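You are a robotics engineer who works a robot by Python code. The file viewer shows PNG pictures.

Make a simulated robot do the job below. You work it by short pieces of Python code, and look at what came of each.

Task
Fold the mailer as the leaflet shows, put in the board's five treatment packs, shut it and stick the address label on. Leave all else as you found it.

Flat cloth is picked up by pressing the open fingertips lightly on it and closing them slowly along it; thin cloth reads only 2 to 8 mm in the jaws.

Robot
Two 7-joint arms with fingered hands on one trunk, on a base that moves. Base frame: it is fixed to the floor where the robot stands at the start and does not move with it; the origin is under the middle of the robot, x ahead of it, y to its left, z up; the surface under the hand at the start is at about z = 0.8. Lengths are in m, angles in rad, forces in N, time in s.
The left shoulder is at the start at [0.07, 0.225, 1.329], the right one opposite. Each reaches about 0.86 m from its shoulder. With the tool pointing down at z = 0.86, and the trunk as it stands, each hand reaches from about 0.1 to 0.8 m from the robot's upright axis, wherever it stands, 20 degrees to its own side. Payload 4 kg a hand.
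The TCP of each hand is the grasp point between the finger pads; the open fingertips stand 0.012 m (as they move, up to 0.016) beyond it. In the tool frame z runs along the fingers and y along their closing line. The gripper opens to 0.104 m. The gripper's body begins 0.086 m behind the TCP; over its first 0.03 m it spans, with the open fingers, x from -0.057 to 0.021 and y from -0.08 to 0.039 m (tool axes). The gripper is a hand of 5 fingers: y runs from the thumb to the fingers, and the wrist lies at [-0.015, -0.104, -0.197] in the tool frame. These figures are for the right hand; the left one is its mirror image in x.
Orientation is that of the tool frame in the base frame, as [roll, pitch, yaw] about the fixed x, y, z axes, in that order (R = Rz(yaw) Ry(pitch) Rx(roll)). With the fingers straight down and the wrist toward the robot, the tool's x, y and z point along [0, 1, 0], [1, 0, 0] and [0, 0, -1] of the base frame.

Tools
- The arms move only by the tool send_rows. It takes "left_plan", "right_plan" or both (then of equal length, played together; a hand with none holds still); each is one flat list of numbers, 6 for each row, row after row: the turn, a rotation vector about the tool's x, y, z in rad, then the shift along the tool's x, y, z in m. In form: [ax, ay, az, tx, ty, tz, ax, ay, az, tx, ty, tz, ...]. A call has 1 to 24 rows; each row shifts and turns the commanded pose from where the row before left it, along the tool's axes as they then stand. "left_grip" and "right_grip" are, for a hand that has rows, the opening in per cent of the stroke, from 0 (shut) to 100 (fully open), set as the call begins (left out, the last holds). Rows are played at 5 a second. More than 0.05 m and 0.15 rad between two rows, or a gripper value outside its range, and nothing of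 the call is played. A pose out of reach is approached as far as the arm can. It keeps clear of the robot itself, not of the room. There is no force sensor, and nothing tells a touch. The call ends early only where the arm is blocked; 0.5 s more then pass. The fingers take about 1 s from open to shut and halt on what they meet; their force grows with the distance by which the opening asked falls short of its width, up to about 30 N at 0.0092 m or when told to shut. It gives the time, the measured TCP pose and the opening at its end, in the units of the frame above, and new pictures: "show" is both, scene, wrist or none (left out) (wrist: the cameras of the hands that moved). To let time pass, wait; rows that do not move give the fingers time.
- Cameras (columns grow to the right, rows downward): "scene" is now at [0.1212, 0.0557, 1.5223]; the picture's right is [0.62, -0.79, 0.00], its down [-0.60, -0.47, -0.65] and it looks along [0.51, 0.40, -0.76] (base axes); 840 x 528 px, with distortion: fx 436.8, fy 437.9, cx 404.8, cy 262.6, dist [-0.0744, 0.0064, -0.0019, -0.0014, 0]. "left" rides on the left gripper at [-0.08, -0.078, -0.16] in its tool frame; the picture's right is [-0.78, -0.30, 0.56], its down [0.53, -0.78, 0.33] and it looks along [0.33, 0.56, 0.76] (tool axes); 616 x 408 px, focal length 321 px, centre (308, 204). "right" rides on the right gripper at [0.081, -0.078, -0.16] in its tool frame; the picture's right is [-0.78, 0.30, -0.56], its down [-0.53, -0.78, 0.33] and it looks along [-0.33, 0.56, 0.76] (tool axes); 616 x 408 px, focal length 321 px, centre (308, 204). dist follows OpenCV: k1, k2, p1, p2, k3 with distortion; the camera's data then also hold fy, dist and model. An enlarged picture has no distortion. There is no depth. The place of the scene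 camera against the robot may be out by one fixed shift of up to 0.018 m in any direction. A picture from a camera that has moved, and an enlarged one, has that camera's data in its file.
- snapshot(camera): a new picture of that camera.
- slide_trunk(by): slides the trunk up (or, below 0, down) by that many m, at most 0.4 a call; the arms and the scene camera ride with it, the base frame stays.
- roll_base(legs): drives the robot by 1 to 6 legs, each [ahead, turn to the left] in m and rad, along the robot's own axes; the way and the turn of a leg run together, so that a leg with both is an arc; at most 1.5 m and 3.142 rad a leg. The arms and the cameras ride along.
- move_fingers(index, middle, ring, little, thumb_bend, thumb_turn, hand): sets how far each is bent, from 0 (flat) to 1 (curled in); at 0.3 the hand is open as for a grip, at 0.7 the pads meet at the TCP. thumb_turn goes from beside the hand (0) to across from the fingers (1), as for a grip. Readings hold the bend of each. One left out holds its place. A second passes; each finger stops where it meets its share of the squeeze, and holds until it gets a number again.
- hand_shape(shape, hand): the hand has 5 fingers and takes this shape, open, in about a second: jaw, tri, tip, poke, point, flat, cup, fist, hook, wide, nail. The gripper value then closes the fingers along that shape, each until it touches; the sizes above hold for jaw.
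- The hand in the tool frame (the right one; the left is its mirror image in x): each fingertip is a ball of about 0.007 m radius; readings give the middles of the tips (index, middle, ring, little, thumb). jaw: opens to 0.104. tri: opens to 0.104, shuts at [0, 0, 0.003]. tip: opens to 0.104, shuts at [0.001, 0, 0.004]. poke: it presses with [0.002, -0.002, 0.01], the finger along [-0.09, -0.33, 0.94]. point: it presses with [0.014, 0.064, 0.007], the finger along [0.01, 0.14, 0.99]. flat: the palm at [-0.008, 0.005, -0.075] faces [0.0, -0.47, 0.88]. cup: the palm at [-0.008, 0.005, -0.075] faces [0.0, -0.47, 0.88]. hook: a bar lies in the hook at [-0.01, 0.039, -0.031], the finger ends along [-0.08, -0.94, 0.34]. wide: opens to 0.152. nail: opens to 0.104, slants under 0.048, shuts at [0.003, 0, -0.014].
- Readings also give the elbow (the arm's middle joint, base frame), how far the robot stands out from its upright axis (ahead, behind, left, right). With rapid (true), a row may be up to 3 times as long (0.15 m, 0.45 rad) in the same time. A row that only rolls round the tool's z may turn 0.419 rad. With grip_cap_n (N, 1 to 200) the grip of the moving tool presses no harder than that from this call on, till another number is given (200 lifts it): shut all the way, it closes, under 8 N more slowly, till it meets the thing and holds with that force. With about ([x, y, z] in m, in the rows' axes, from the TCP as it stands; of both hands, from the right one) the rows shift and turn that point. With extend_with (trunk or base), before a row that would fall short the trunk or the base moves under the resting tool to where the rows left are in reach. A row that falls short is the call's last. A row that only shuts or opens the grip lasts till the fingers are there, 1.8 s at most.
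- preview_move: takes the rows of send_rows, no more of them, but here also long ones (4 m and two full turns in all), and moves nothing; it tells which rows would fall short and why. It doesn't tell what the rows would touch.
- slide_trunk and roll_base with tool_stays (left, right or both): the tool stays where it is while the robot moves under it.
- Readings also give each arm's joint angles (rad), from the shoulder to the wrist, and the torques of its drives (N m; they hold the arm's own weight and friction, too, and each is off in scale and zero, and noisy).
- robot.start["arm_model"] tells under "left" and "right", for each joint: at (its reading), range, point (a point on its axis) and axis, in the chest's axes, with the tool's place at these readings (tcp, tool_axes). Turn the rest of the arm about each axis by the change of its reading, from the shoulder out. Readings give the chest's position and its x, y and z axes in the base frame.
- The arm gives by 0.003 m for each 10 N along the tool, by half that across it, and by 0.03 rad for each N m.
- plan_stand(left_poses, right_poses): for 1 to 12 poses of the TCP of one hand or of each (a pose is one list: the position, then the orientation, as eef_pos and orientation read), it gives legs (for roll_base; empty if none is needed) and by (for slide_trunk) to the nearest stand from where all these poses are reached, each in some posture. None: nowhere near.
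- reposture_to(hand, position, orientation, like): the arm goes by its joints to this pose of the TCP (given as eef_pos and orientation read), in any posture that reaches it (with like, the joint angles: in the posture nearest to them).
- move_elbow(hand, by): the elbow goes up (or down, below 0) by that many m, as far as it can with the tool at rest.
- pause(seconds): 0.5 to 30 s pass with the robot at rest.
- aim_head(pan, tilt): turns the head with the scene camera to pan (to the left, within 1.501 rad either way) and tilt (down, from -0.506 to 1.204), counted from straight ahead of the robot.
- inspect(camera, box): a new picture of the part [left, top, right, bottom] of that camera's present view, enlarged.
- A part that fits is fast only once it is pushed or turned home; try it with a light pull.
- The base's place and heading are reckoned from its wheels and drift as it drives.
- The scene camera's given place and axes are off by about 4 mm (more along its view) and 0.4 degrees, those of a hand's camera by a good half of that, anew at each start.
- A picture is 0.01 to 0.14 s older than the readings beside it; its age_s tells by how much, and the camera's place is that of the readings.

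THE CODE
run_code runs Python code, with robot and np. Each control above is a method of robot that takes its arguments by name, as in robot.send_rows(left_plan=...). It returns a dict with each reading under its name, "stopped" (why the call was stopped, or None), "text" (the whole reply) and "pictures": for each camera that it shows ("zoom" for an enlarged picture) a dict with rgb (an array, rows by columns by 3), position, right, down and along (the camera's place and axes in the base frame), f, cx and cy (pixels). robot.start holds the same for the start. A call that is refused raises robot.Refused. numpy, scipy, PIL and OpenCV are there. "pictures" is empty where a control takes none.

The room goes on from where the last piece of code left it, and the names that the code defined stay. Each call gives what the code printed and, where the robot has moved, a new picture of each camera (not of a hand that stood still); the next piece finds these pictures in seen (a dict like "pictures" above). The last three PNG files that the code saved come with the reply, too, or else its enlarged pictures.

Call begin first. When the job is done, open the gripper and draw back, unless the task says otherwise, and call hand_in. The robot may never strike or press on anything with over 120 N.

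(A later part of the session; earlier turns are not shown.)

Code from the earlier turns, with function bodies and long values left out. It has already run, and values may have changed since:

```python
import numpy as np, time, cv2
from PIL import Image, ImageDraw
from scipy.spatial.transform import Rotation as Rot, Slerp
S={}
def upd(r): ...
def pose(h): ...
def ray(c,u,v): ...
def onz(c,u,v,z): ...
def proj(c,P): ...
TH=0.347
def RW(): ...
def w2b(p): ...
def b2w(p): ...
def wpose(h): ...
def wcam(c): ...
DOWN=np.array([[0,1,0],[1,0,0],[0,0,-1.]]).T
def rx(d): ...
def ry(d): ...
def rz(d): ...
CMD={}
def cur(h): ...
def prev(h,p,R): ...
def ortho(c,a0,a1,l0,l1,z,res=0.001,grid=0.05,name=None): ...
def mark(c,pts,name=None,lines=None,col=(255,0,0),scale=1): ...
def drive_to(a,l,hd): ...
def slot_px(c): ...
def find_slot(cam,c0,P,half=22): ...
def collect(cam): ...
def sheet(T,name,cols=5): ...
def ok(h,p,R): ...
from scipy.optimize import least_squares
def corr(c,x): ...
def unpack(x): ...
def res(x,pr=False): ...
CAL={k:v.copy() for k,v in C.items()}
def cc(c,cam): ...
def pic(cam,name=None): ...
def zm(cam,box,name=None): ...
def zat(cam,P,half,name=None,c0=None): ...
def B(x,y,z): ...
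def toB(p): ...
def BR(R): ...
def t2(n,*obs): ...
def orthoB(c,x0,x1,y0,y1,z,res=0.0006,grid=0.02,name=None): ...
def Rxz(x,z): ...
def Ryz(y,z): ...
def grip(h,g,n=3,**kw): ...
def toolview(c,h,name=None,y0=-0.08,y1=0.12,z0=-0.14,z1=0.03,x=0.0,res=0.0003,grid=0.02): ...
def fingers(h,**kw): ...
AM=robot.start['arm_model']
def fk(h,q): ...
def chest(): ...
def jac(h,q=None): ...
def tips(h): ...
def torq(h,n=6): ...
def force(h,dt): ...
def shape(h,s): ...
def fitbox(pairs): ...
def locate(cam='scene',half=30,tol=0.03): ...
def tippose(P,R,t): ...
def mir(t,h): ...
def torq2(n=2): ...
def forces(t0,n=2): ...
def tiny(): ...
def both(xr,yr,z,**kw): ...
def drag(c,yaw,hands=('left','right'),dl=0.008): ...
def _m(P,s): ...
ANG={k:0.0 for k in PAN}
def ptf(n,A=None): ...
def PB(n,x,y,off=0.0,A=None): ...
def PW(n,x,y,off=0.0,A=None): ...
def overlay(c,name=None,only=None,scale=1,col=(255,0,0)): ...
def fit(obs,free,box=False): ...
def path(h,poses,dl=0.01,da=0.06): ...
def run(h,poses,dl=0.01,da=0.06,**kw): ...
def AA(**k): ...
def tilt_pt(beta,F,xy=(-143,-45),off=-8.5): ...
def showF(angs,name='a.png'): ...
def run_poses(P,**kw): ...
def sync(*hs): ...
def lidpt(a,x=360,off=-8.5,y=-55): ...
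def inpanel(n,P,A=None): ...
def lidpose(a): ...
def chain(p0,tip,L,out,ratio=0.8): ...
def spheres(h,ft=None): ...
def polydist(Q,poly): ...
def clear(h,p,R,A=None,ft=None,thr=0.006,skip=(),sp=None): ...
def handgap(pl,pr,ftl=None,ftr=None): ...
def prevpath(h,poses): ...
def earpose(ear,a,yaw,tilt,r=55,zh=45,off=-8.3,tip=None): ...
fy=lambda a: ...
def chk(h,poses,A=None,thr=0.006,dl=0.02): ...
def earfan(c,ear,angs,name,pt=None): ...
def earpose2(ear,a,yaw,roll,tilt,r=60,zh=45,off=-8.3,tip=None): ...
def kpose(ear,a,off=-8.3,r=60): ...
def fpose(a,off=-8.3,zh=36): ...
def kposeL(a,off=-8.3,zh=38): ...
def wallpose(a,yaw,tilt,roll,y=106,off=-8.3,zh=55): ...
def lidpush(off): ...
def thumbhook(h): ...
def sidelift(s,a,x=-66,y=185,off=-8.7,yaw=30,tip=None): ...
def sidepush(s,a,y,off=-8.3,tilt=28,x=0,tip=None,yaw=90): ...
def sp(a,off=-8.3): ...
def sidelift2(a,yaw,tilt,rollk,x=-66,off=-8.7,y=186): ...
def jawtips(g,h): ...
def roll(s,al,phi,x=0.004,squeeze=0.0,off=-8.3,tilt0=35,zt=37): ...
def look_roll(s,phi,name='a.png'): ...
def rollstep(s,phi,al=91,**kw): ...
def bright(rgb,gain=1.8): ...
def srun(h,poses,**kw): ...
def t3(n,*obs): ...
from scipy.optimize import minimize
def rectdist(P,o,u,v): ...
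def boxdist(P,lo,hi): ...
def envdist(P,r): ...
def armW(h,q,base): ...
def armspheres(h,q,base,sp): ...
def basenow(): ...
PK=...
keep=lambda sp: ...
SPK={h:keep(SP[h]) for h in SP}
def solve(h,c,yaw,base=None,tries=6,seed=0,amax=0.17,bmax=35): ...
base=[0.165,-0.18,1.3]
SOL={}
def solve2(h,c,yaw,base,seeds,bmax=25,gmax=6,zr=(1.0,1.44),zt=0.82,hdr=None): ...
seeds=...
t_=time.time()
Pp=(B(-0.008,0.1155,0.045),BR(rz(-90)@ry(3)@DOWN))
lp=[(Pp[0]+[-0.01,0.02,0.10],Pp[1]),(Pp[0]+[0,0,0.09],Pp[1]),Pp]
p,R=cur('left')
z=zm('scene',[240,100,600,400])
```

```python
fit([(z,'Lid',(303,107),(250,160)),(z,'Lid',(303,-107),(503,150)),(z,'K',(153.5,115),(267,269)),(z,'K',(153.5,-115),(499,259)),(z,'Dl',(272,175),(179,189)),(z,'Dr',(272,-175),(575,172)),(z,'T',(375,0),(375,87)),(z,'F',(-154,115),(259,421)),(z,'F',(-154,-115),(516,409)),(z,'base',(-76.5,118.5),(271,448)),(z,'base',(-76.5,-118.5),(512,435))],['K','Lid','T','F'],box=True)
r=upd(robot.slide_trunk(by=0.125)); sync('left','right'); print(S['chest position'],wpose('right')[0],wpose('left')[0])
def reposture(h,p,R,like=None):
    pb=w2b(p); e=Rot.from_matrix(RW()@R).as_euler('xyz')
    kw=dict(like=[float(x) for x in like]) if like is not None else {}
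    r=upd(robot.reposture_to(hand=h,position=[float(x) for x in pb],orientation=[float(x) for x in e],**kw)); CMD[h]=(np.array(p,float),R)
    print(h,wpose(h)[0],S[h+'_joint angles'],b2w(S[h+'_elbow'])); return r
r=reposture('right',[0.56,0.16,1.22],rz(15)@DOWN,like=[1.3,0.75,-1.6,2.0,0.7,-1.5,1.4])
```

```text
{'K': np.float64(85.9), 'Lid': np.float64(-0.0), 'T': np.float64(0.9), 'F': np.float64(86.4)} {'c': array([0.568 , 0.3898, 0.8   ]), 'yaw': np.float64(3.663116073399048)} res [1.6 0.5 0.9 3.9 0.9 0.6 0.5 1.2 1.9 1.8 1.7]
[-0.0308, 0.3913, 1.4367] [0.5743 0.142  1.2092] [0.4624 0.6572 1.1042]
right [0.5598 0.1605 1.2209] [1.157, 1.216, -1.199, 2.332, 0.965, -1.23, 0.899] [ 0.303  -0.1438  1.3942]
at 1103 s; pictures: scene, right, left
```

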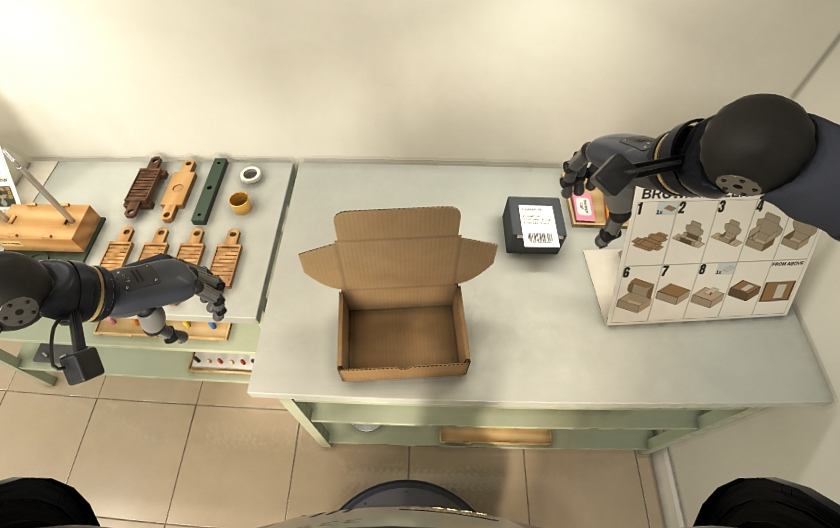

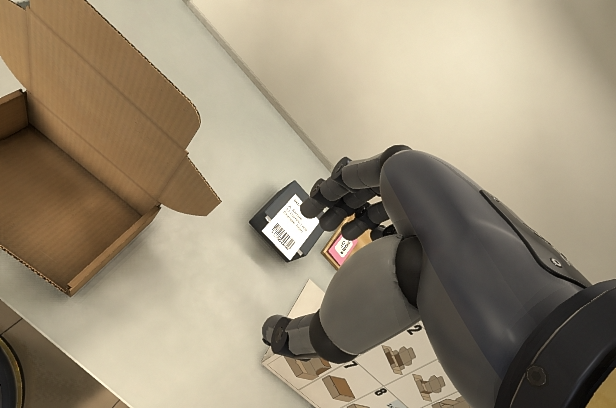

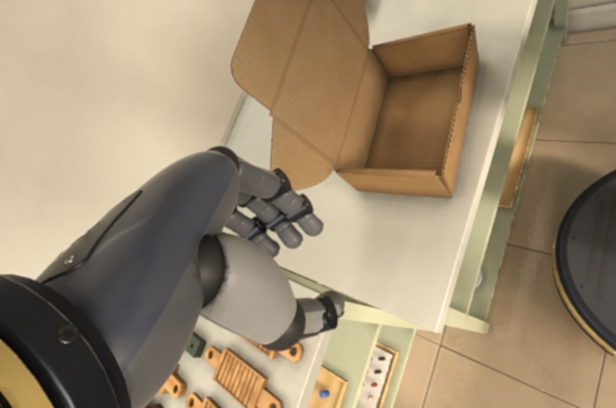

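```python
sA=pic('scene'); lA=pic('left')
print('left foot',onz(sA,329,446,0.0),'right foot',onz(sA,641,448,0.0),'skirting',onz(sA,668,455,0.0),onz(sA,680,520,0.0))
t3('low tray left corner',(sA,(440,443)),(lA,(523,204)))
t3('low tray right corner',(sA,(552,444)),(lA,(542,109)))
t3('base front',(sA,(410,481)),(lA,(553,240)))
legs=drive_to(0.145,-0.08,np.radians(96)); print(legs)
x,y,h=S['robot x, y, heading']; print(b2w([x,y,0]),h-TH)
```

```text
left foot [0.5006 0.6581 0.    ] right foot [ 0.4926 -0.4568  0.    ] skirting [ 0.4659 -0.5511  0.    ] [ 0.2559 -0.5374  0.    ]
low tray left corner [0.4744 0.2796 0.1764] [10.3 10.3]
low tray right corner [ 0.4923 -0.1093  0.0748] [6.4 6.4]
base front [0.3759 0.3703 0.1546] [1.4 1.4]
[[0, -1.4983004388494152], [0.4589910371806183, 0], [0, -3.1213687864156148]]
[0.1063 0.3774 0.    ] 0.01200000000000001
at 1103 s; pictures: none, as the robot has not moved
```

```python
def where():
    x,y,h=S['robot x, y, heading']; p=b2w([x,y,0]); return p[0],p[1],h-TH
def back_to(a,l,hd=None):
    a0,l0,h0=where(); ang=np.arctan2(l0-l,a0-a); d=np.hypot(l-l0,a-a0)
    legs=[[0,float(ang-h0)],[-float(d),0]]+([[0,float(hd-ang)]] if hd is not None else [])
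    r=upd(robot.roll_base(legs=legs)); CMD.clear(); print(legs,where(),S['stands out']); return r
back_to(0.15,-0.08)
upd(robot.aim_head(pan=-1.4,tilt=0.95))
sB=pic('scene')
REF={'leafTL':(0.749,-0.0205,1.067),'leafBL':(0.6045,-0.0376,0.802),'leafBR':(0.613,-0.4446,0.802),'corner':(0.432,-0.4875,0.8),'plate':(0.794,-0.0245,0.802),'boxFR':B(-0.0765,-0.1185,0)}
mark(sB,np.array(list(REF.values())),'a.png',scale=1.5)
```

```text
[[0, 1.6541364143598374], [-0.45944002812346435, 0]] (np.float64(0.12712995911705235), np.float64(-0.08276728517292682), 1.631) [0.524, 0.27, 0.623, 0.598]
at 1113 s; pictures: scene, right, left, a.png
```

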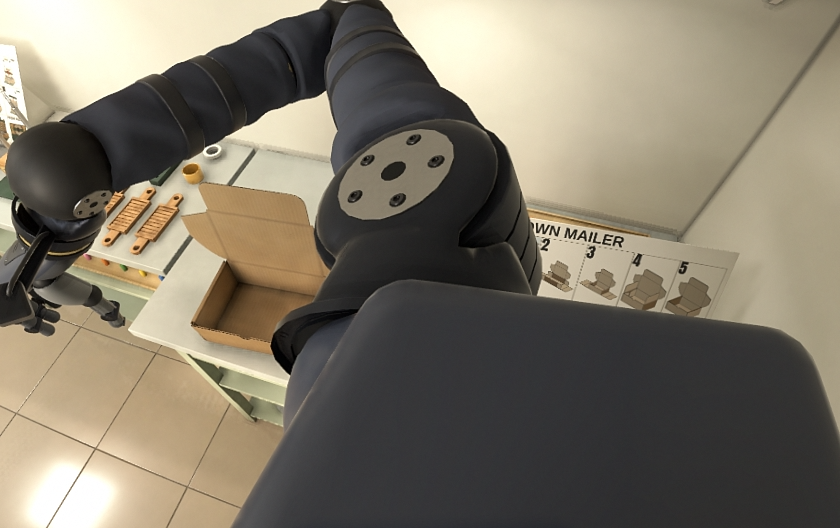

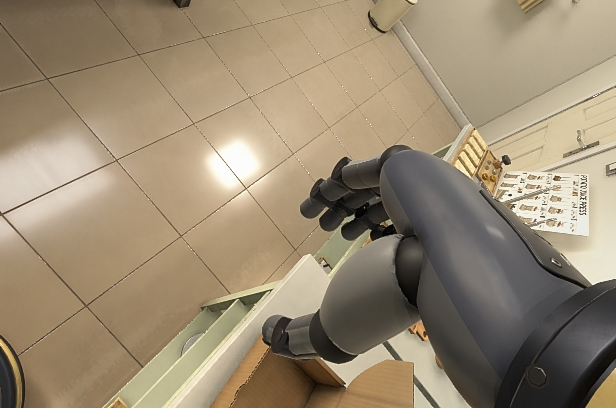

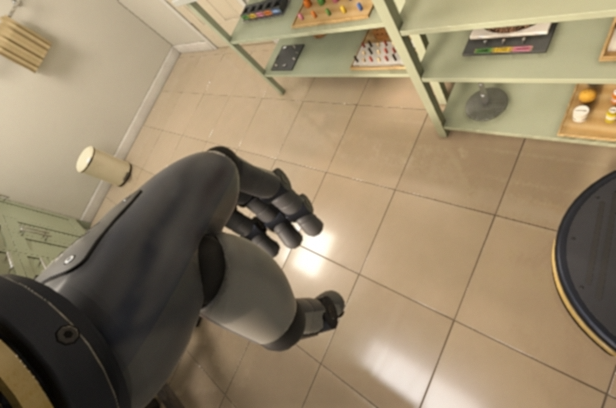

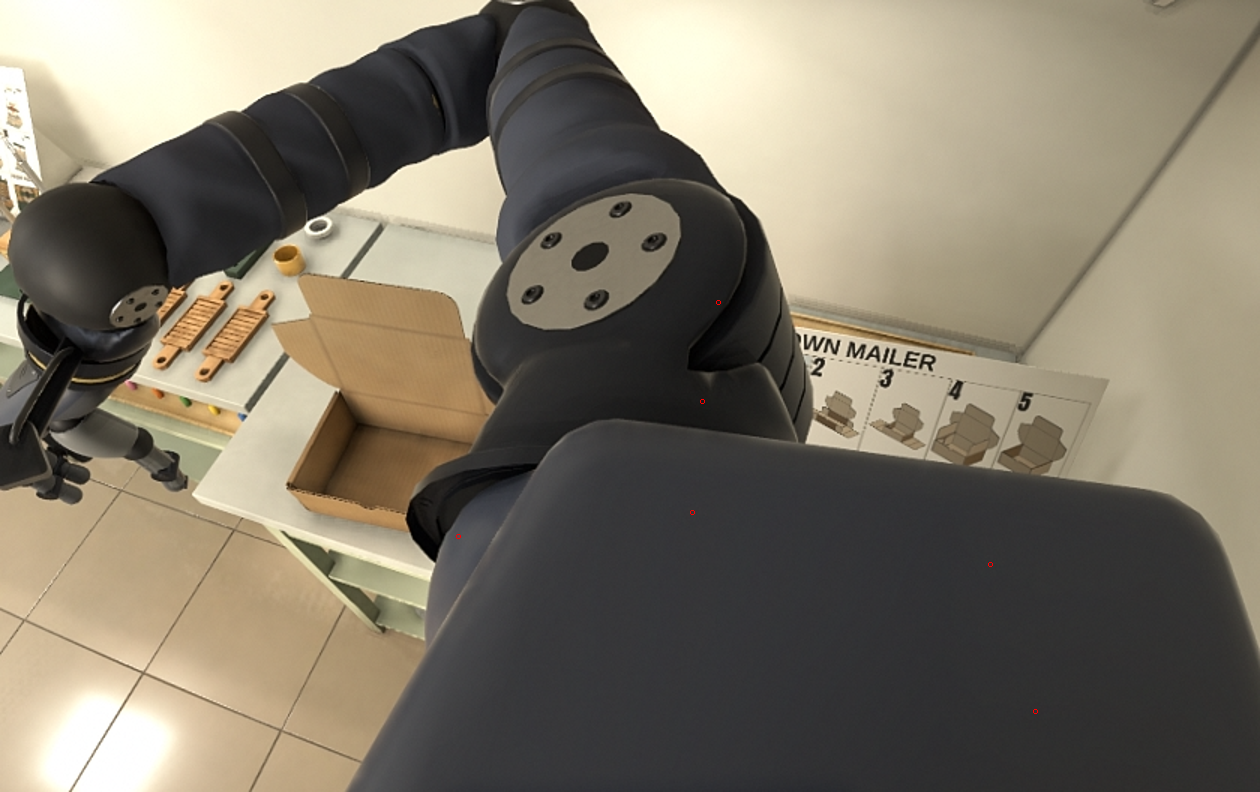

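```python
SH0=CAL['scene'][6:9].copy()
def cc(c,cam):
    x=CAL[cam].copy()
    if cam=='scene': x[6:9]=rz(np.degrees(where()[2]-0.012))@SH0
    return corr(wcam(c),x)
print('table left corner before',onz(sA,248,392,0.8))
upd(robot.aim_head(pan=-0.7,tilt=0.95))
sB=pic('scene'); TLC=onz(sA,248,392,0.8)
z=zat('scene',B(0,0.08,0.08),125,c0=sB); im=overlay(z,None,only=['base','F','K','Lid','T']); d=ImageDraw.Draw(im); u,v=proj(z,TLC)[0]; d.ellipse([u-3,v-3,u+3,v+3],outline=(0,0,255)); im.save('a.png')
```

```text
table left corner before [0.4586 0.6853 0.8   ]
at 1114 s; pictures: scene, a.png
```

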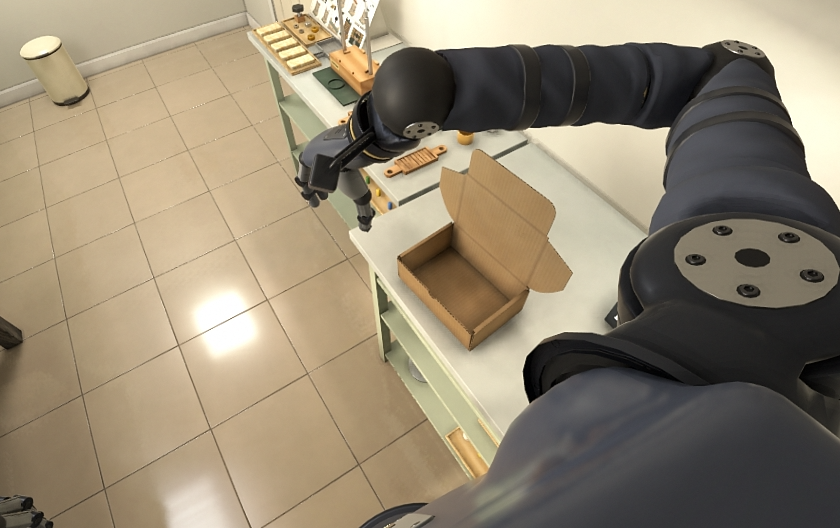

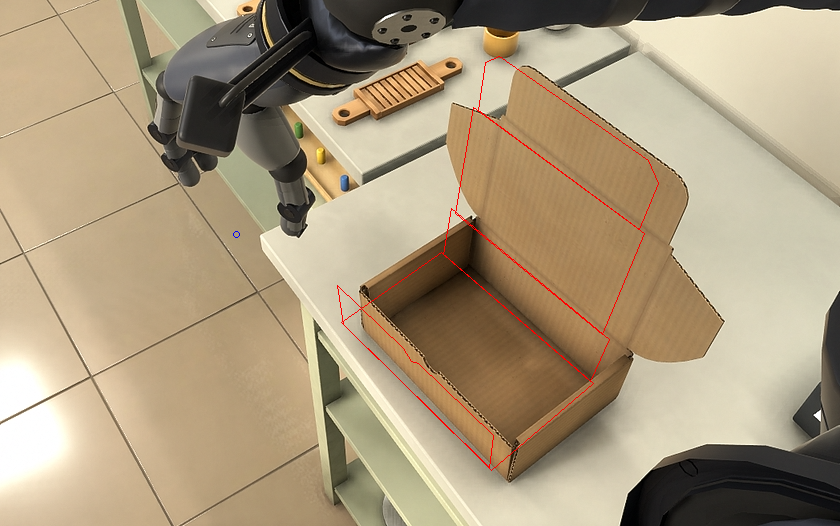

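```python
lib13=r'''
def w2b(p): return RW()@np.array(p,float)+OFF
def b2w(p): return RW().T@(np.array(p,float)-OFF)
def wpose(h):
    p,R=pose(h); return b2w(p), RW().T@R
def wcam(c):
    d=dict(c); d['position']=b2w(c['position'])
    for k in ('right','down','along'): d[k]=RW().T@np.array(c[k])
    return d
def anchor(obs):
    "obs: (cam in present W, true point, pixel)"
    global TH,OFF
    def f(x):
        out=[]
        for c,P,uv in obs:
            p,d=ray(c,*uv); Q=rz(x[2])@np.array(P)+[x[0],x[1],0]; out+=list(np.cross(Q-p,d)*1000)
        return out
    s=least_squares(f,[0,0,0],x_scale=[0.01,0.01,1]); x=s.x
    OFF=OFF+RW()@np.array([x[0],x[1],0]); TH=TH+np.radians(x[2]); CMD.clear()
    print('anchor',x,'res',np.linalg.norm(np.reshape(s.fun,(-1,3)),axis=1).round(1),'robot at',np.round(where(),4))
'''
OFF=np.zeros(3); open('lib13.py','w').write(lib13); exec(lib13)
anchor([(z,TLC,(261,235)),(z,PW('F',-154,115),(361,288)),(z,PW('F',-154,-115),(514,447)),(z,PW('base',-76.5,-118.5),(510,481)),(z,PW('Dr',272,-175),(724,321)),(z,PW('Dl',272,175),(452,103)),(z,PW('Lid',303,-107),(673,248)),(z,PW('K',153.5,115),(474,217)),(z,PW('K',153.5,-115),(632,355))])
tiny()
```

```text
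anchor [-0.003  -0.0014 -2.0939] res [0.8 2.6 1.3 0.5 0.6 0.9 0.2 2.5 1.8] robot at [ 0.133  -0.0765  1.6675]
at 1114 s; pictures: t.png
```

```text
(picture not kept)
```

```python
r=back_to(0.167,-0.18,1.27)
upd(robot.aim_head(pan=-0.35,tilt=0.95))
sB=pic('scene')
z=zat('scene',B(0,0.08,0.08),110,c0=sB); im=overlay(z,None,only=['base','F','K','Lid','T']); d=ImageDraw.Draw(im); u,v=proj(z,TLC)[0]; d.ellipse([u-3,v-3,u+3,v+3],outline=(0,0,255)); im.save('a.png')
print(wpose('right')[0],b2w(S['right_elbow']),wpose('left')[0],b2w(S['left_elbow']))
```

```text
STOPPED: stopped in leg 3: the robot was blocked (the scanner: something stands in the base's way); the commanded pose is now the measured one
[[0, 0.2205985731570561], [-0.10896584087773177, 0], [0, -0.6181435637202601]] (np.float64(0.16419131472770485), np.float64(-0.1727049546832502), np.float64(1.831544990563204)) [0.526, 0.27, 0.623, 0.598]
[0.2666 0.3178 1.2208] [0.626  0.1478 1.3932] [-0.1918  0.1014  1.1059] [-0.3759 -0.2609  1.3668]
at 1120 s; pictures: scene, right, left, a.png
```

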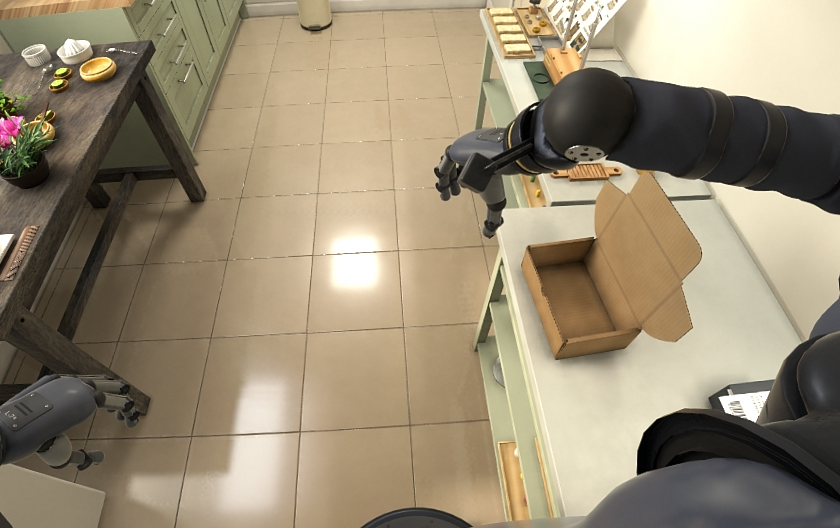

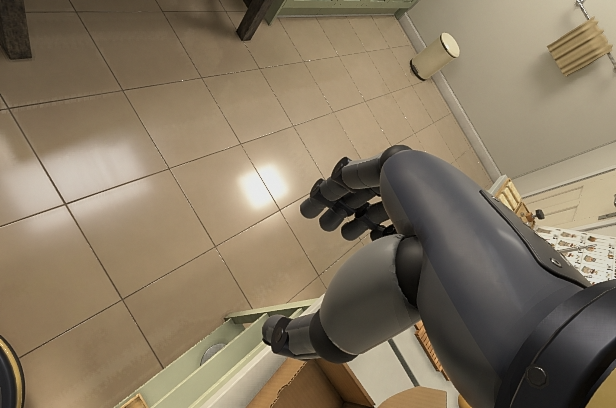

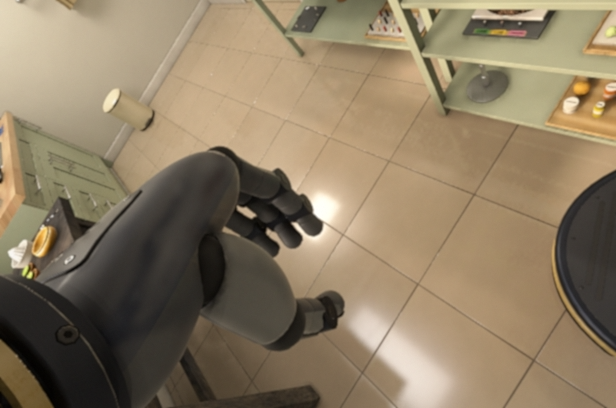

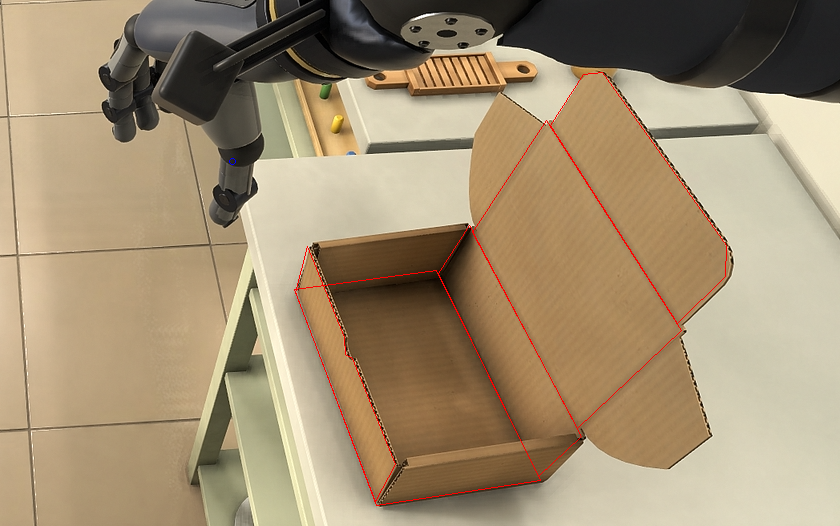

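```python
r=upd(robot.roll_base(legs=[[0.025,0]])); print(where())
r=upd(robot.roll_base(legs=[[0,-0.58]])); CMD.clear(); print(where(),r['stopped'])
```

```text
(np.float64(0.16299068563990404), np.float64(-0.15320601907656833), np.float64(1.830544990563204))
STOPPED: stopped in leg 1: the robot was blocked (the scanner: something stands in the base's way); the commanded pose is now the measured one
(np.float64(0.16128190493711003), np.float64(-0.1559134290030033), np.float64(1.6465449905632041)) stopped in leg 1: the robot was blocked (the scanner: something stands in the base's way); the commanded pose is now the measured one
at 1125 s; pictures: scene, right, left
```

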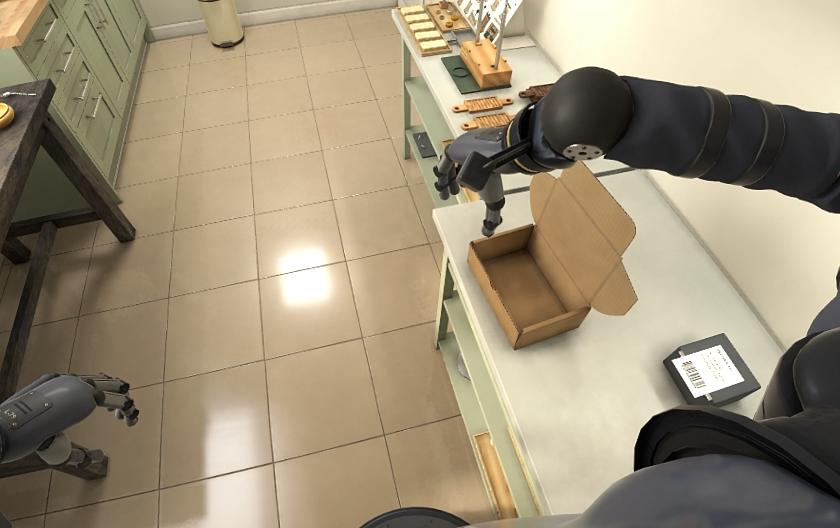

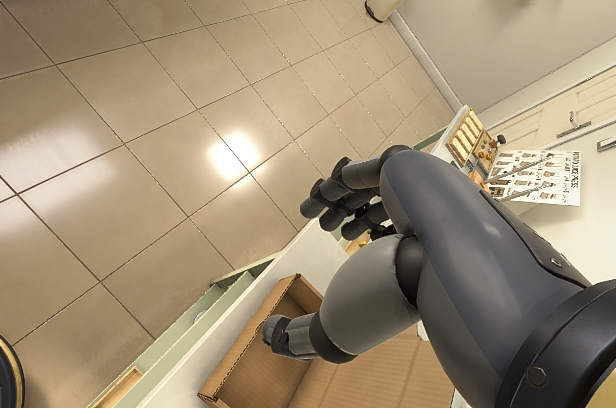

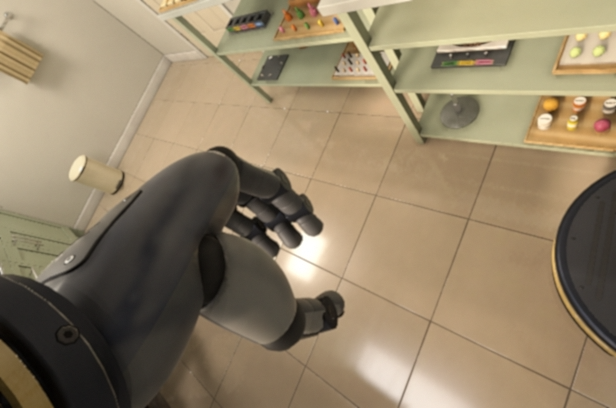

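```python
r=upd(robot.roll_base(legs=[[0.05,0]])); print(where())
r=upd(robot.roll_base(legs=[[0,-0.35]])); CMD.clear(); print(where(),r['stopped'])
```

```text
(np.float64(0.15831045877825164), np.float64(-0.10003435861233731), np.float64(1.643544990563204))
(np.float64(0.15824024253451818), np.float64(-0.10221726256787819), np.float64(1.3055449905632042)) None
at 1128 s; pictures: scene, right, left
```

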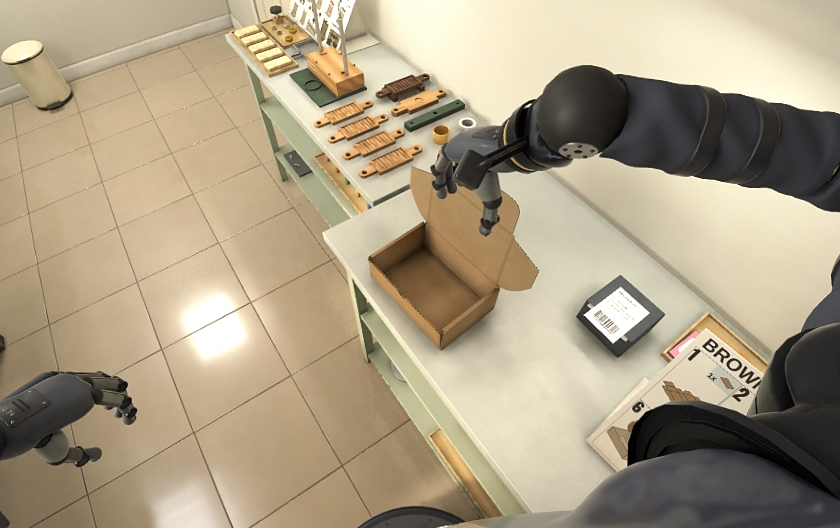

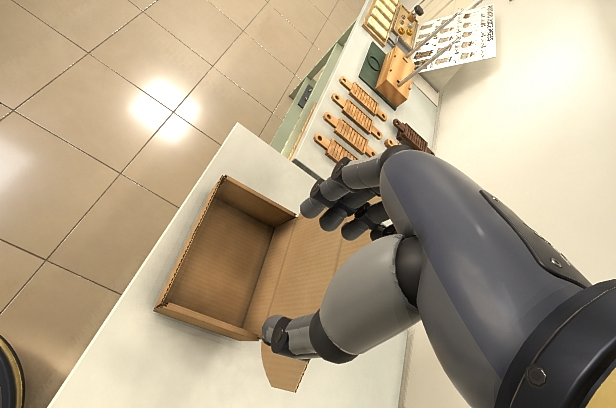

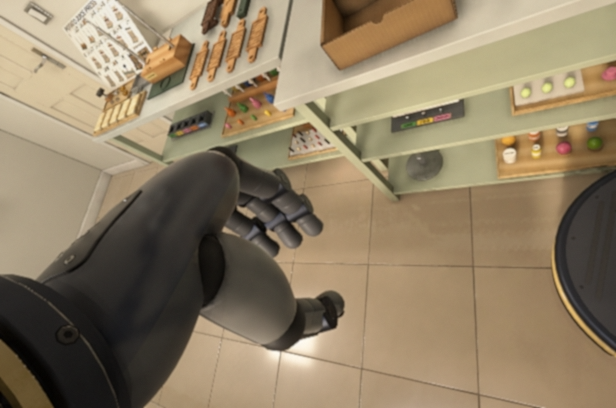

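```python
sB=pic('scene')
z=zat('scene',B(0,0.08,0.08),110,c0=sB); im=overlay(z,None,only=['base','F','K','Lid','T']); d=ImageDraw.Draw(im); u,v=proj(z,TLC)[0]; d.ellipse([u-3,v-3,u+3,v+3],outline=(0,0,255)); im.save('a.png')
z2=zat('scene',[0.72,0.0,0.9],100,c0=sB); mark(z2,np.array(list(REF.values())),'b.png')
seeds=[[0.8,1.4,-1.9,1.0,-1.0,0.7,-0.8],[0.8,1.4,-1.9,1.0,2.2,-0.7,2.2],[0.8,1.4,-1.9,1.0,0.5,-0.3,1.8]]
for bs in ([0.158,-0.102,0.9],[0.175,-0.11,0.9]):
  for n,yaw in (('green',-90),('yellow',10)):
    for o in solve2('right',PK[n],yaw,bs,seeds,hdr=(0.5,1.4))[:1]:
        print(bs,n,yaw,round(o[0],3),o[1][[0,1,2,3,4,5,6,7,8,12,13]].round(2),o[2].round(2))
```

```text
[0.158, -0.102, 0.9] green -90 0.039 [ 0.74  1.49 -2.42  0.89  2.45 -0.75  1.86 -7.56  6.    1.29  1.3 ] [ 0.71 -0.17  1.27]
[0.158, -0.102, 0.9] yellow 10 0.023 [  0.67   1.53  -2.42   0.9   -1.82  -0.27  -1.75 -10.42   6.     1.2    1.29] [ 0.7  -0.23  1.26]
[0.175, -0.11, 0.9] green -90 0.045 [ 0.76  1.49 -2.42  0.99  2.31 -0.66  2.02 -5.59  6.    1.29  1.32] [ 0.73 -0.18  1.29]
[0.175, -0.11, 0.9] yellow 10 0.031 [ 0.65  1.53 -2.42  0.97 -1.59 -0.29 -1.97 -9.3   6.    1.21  1.3 ] [ 0.72 -0.24  1.27]
at 1128 s; pictures: a.png, b.png
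```

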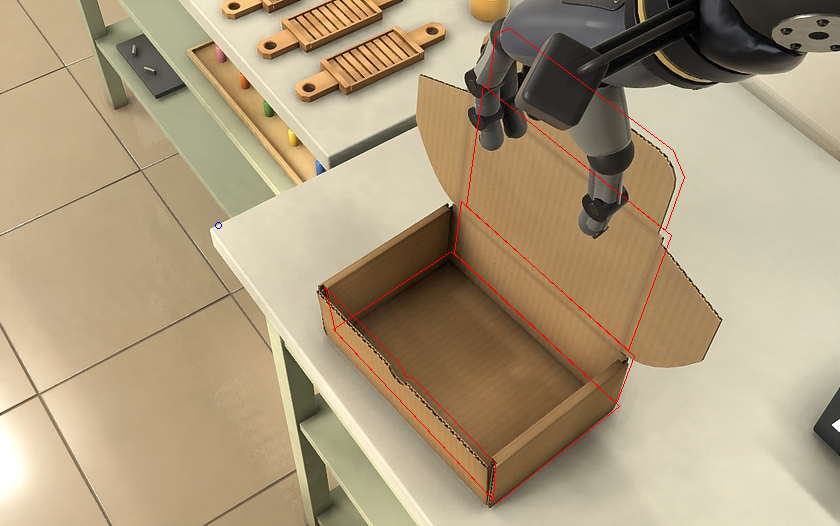

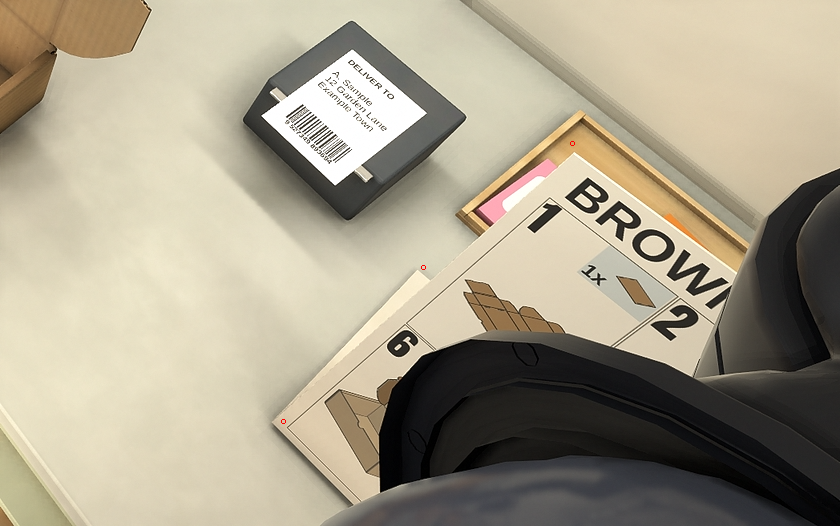

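```python
anchor([(z,TLC,(210,229)),(z,PW('F',-154,115),(319,289)),(z,PW('F',-154,-115),(490,468)),(z,PW('base',-76.5,-118.5),(489,505)),(z,PW('Dr',272,-175),(721,320)),(z,PW('Dl',272,175),(420,74)),(z,PW('K',153.5,115),(452,204)),(z,PW('K',153.5,-115),(627,360)),(z2,REF['leafTL'],(574,153)),(z2,REF['leafBL'],(272,424)),(z2,REF['plate'],(418,271))])
a0,l0,h0=where()
r=upd(robot.roll_base(legs=[[0,float(np.radians(115)-h0)],[-0.035,0]])); print(where())
h0=where()[2]; r=upd(robot.roll_base(legs=[[0,float(1.2-h0)]])); CMD.clear(); print(where(), b2w(S['left_elbow']))
```

```text
anchor [-0.007   0.0002  0.0873] res [1.3 1.6 2.2 2.  0.5 1.8 1.8 0.9 5.5 2.8 0.8] robot at [ 0.1651 -0.1027  1.304 ]
(np.float64(0.1766354385179491), np.float64(-0.13142236745422947), np.float64(1.9930218791289347))
STOPPED: stopped in leg 1: the robot was blocked (the scanner: something stands in the base's way); the commanded pose is now the measured one
(np.float64(0.178996426054064), np.float64(-0.13354974561861638), np.float64(1.8740218791289345)) [-0.364  -0.2412  1.3699]
at 1135 s; pictures: scene, right, left
```

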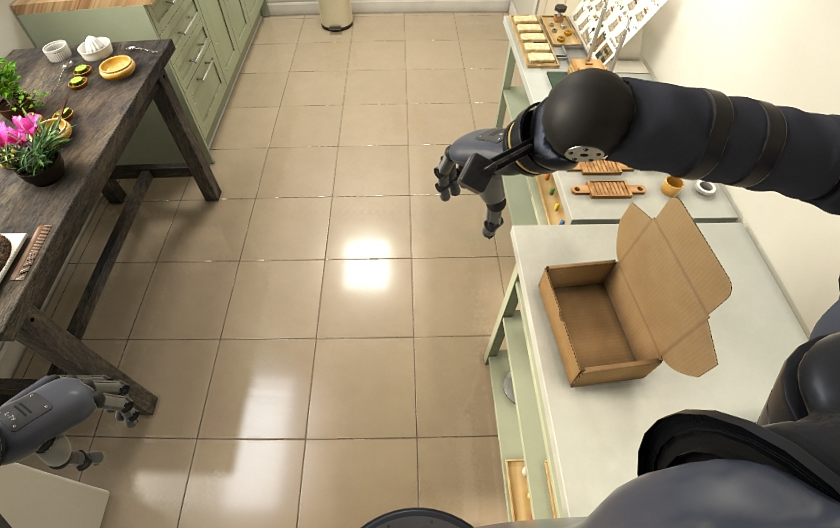

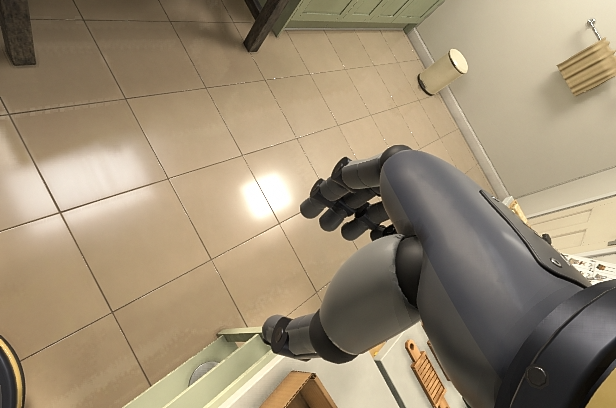

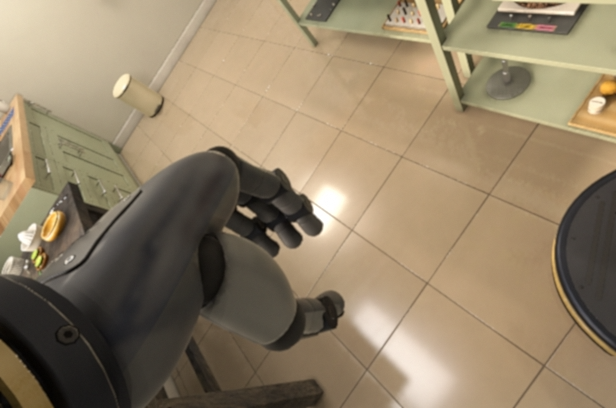

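```python
r=upd(robot.roll_base(legs=[[0.052,0]])); print(where())
h0=where()[2]; r=upd(robot.roll_base(legs=[[0,float(np.radians(89)-h0)]])); print(where())
if not r['stopped']:
    r=upd(robot.roll_base(legs=[[-0.04,0]])); print(where())
    h0=where()[2]; r=upd(robot.roll_base(legs=[[0,float(1.2-h0)]])); print(where())
CMD.clear()
sB=pic('scene')
z=zat('scene',B(0,0.08,0.08),110,c0=sB); im=overlay(z,None,only=['base','F','K','Lid','T']); d=ImageDraw.Draw(im); u,v=proj(z,TLC)[0]; d.ellipse([u-3,v-3,u+3,v+3],outline=(0,0,255)); im.save('a.png')
z2=zat('scene',[0.72,0.0,0.9],100,c0=sB); mark(z2,np.array(list(REF.values())),'b.png')
```

```text
(np.float64(0.16282030752202858), np.float64(-0.08336196633682766), np.float64(1.8750218791289344))
(np.float64(0.16090469840050592), np.float64(-0.08474053142181248), np.float64(1.5620218791289346))
(np.float64(0.1591543326435682), np.float64(-0.12567946423297574), np.float64(1.5580218791289346))
(np.float64(0.15927092886001232), np.float64(-0.12466634759491727), np.float64(1.2050218791289344))
at 1142 s; pictures: scene, right, left, a.png, b.png
```

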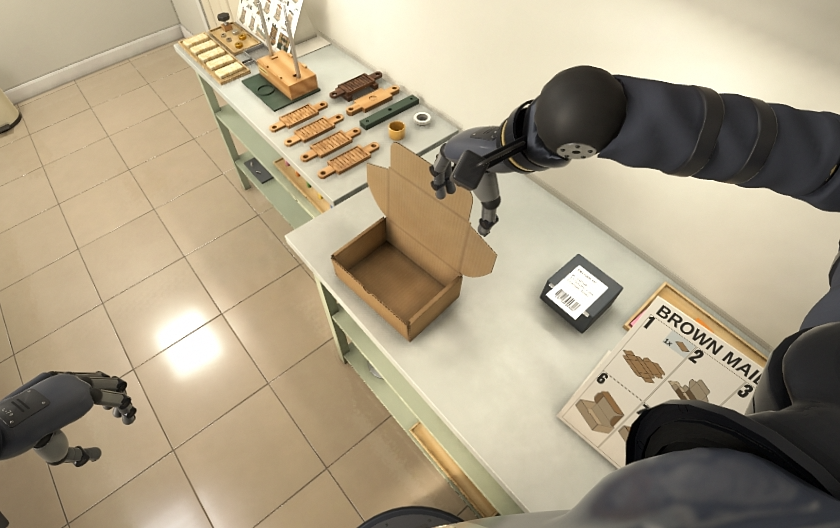

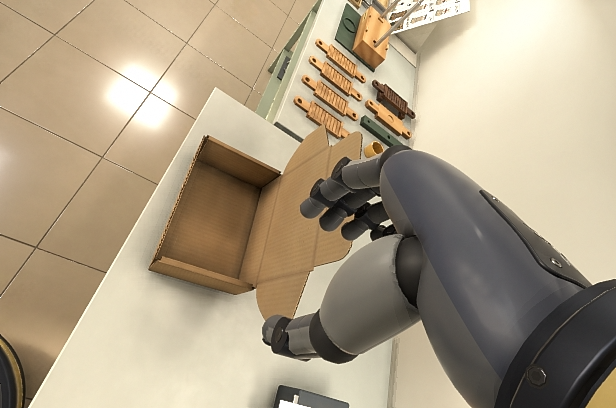

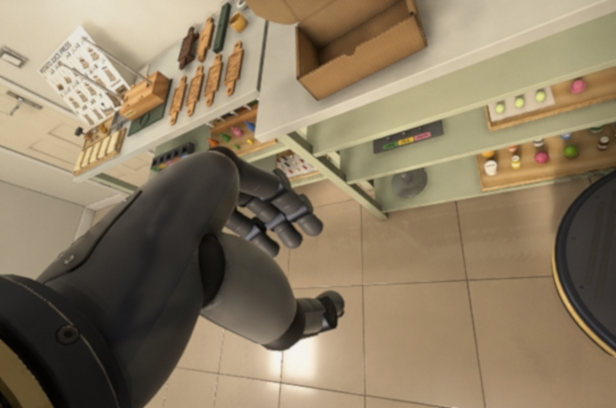

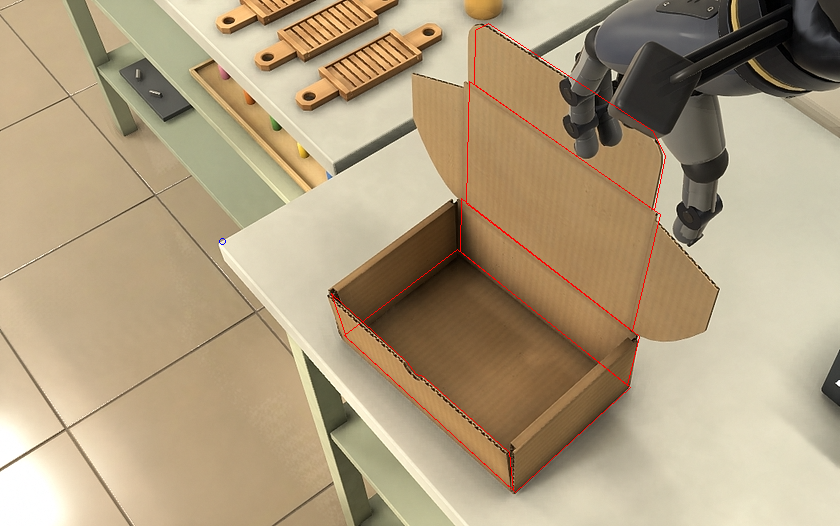

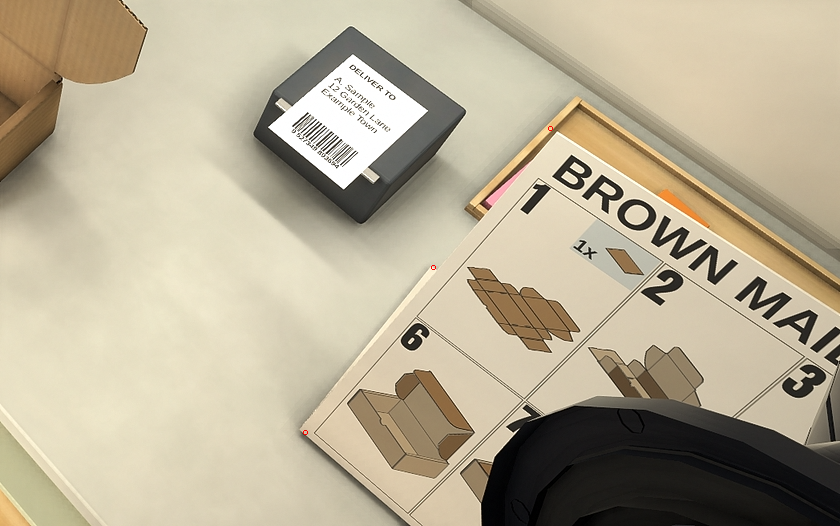

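```python
import inspect as _insp, glob
upd(robot.pause(seconds=0.5))
print({k:S[k] for k in S})
c=pic('scene','a.png'); cr=pic('right','b.png')
print(basenow(), wpose('right'), wpose('left'), b2w(S['right_elbow']))
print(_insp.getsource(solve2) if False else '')
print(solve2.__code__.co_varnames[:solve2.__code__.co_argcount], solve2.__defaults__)
print(PK)
```

```text
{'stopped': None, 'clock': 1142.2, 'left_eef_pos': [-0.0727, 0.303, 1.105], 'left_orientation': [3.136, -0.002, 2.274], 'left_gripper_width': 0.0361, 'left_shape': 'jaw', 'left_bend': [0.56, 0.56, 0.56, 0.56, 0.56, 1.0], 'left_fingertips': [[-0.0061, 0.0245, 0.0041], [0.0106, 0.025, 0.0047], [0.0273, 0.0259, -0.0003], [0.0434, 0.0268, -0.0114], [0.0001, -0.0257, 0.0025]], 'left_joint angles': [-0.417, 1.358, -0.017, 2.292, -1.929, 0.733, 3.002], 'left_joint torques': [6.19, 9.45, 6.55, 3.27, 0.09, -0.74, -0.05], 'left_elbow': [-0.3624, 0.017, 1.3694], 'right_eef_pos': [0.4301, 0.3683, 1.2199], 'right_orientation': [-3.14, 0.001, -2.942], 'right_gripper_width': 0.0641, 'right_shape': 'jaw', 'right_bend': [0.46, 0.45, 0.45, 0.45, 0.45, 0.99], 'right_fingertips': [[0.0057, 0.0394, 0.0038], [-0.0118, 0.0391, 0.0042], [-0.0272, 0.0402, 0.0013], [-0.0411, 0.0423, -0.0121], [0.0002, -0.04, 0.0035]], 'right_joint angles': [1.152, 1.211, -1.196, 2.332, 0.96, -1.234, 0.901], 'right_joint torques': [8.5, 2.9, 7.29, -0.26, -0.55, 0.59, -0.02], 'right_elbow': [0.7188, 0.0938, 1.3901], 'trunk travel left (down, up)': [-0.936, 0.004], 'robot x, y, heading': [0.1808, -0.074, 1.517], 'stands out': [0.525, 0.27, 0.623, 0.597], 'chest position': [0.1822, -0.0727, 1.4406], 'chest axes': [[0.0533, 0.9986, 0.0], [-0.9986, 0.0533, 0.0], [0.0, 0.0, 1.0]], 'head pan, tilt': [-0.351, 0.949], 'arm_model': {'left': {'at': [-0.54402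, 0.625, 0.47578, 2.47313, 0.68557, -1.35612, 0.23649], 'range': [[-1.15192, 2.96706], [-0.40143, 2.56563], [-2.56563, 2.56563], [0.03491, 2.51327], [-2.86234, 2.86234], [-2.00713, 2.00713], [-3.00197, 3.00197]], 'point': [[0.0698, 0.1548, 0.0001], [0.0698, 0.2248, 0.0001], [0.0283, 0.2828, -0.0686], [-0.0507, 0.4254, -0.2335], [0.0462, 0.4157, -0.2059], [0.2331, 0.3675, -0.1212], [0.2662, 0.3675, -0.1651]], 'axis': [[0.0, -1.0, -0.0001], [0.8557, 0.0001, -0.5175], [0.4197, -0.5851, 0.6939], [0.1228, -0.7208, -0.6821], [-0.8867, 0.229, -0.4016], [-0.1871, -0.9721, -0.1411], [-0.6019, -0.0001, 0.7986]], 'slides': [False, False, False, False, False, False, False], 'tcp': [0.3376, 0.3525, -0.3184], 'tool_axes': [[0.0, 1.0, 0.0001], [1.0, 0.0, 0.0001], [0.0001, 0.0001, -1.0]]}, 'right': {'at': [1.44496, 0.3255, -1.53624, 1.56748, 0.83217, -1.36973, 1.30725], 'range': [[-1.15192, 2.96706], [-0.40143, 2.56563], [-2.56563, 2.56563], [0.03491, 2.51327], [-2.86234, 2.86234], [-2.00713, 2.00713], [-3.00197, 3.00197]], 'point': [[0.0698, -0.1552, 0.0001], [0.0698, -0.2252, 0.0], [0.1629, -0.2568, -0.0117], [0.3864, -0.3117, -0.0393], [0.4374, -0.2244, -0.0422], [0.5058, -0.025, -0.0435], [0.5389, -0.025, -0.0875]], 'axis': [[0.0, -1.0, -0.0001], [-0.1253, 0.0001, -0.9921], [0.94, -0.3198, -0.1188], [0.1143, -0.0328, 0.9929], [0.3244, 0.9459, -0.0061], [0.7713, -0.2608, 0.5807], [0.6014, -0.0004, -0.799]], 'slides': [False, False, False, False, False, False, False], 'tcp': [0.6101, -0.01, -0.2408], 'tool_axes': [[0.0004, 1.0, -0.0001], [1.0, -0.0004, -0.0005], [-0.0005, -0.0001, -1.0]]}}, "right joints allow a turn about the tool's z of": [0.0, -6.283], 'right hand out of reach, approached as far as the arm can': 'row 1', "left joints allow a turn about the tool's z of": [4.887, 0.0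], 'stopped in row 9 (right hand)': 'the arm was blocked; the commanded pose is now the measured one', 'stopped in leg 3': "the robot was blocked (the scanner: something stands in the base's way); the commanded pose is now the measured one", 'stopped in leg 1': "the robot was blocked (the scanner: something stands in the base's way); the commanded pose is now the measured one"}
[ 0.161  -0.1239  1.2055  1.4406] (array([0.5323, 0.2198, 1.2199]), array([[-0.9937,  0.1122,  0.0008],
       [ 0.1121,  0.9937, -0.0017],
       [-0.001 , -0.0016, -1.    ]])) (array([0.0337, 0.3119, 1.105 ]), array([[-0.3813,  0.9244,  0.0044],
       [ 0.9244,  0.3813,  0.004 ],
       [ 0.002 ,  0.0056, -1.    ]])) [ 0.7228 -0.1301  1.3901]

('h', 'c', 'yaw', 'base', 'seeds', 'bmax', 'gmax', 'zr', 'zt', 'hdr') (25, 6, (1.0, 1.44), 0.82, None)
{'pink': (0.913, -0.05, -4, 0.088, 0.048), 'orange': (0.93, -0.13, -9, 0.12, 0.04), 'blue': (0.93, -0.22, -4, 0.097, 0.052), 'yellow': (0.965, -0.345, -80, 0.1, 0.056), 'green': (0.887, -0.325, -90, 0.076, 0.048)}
at 1142 s; pictures: scene, a.png, b.png
```

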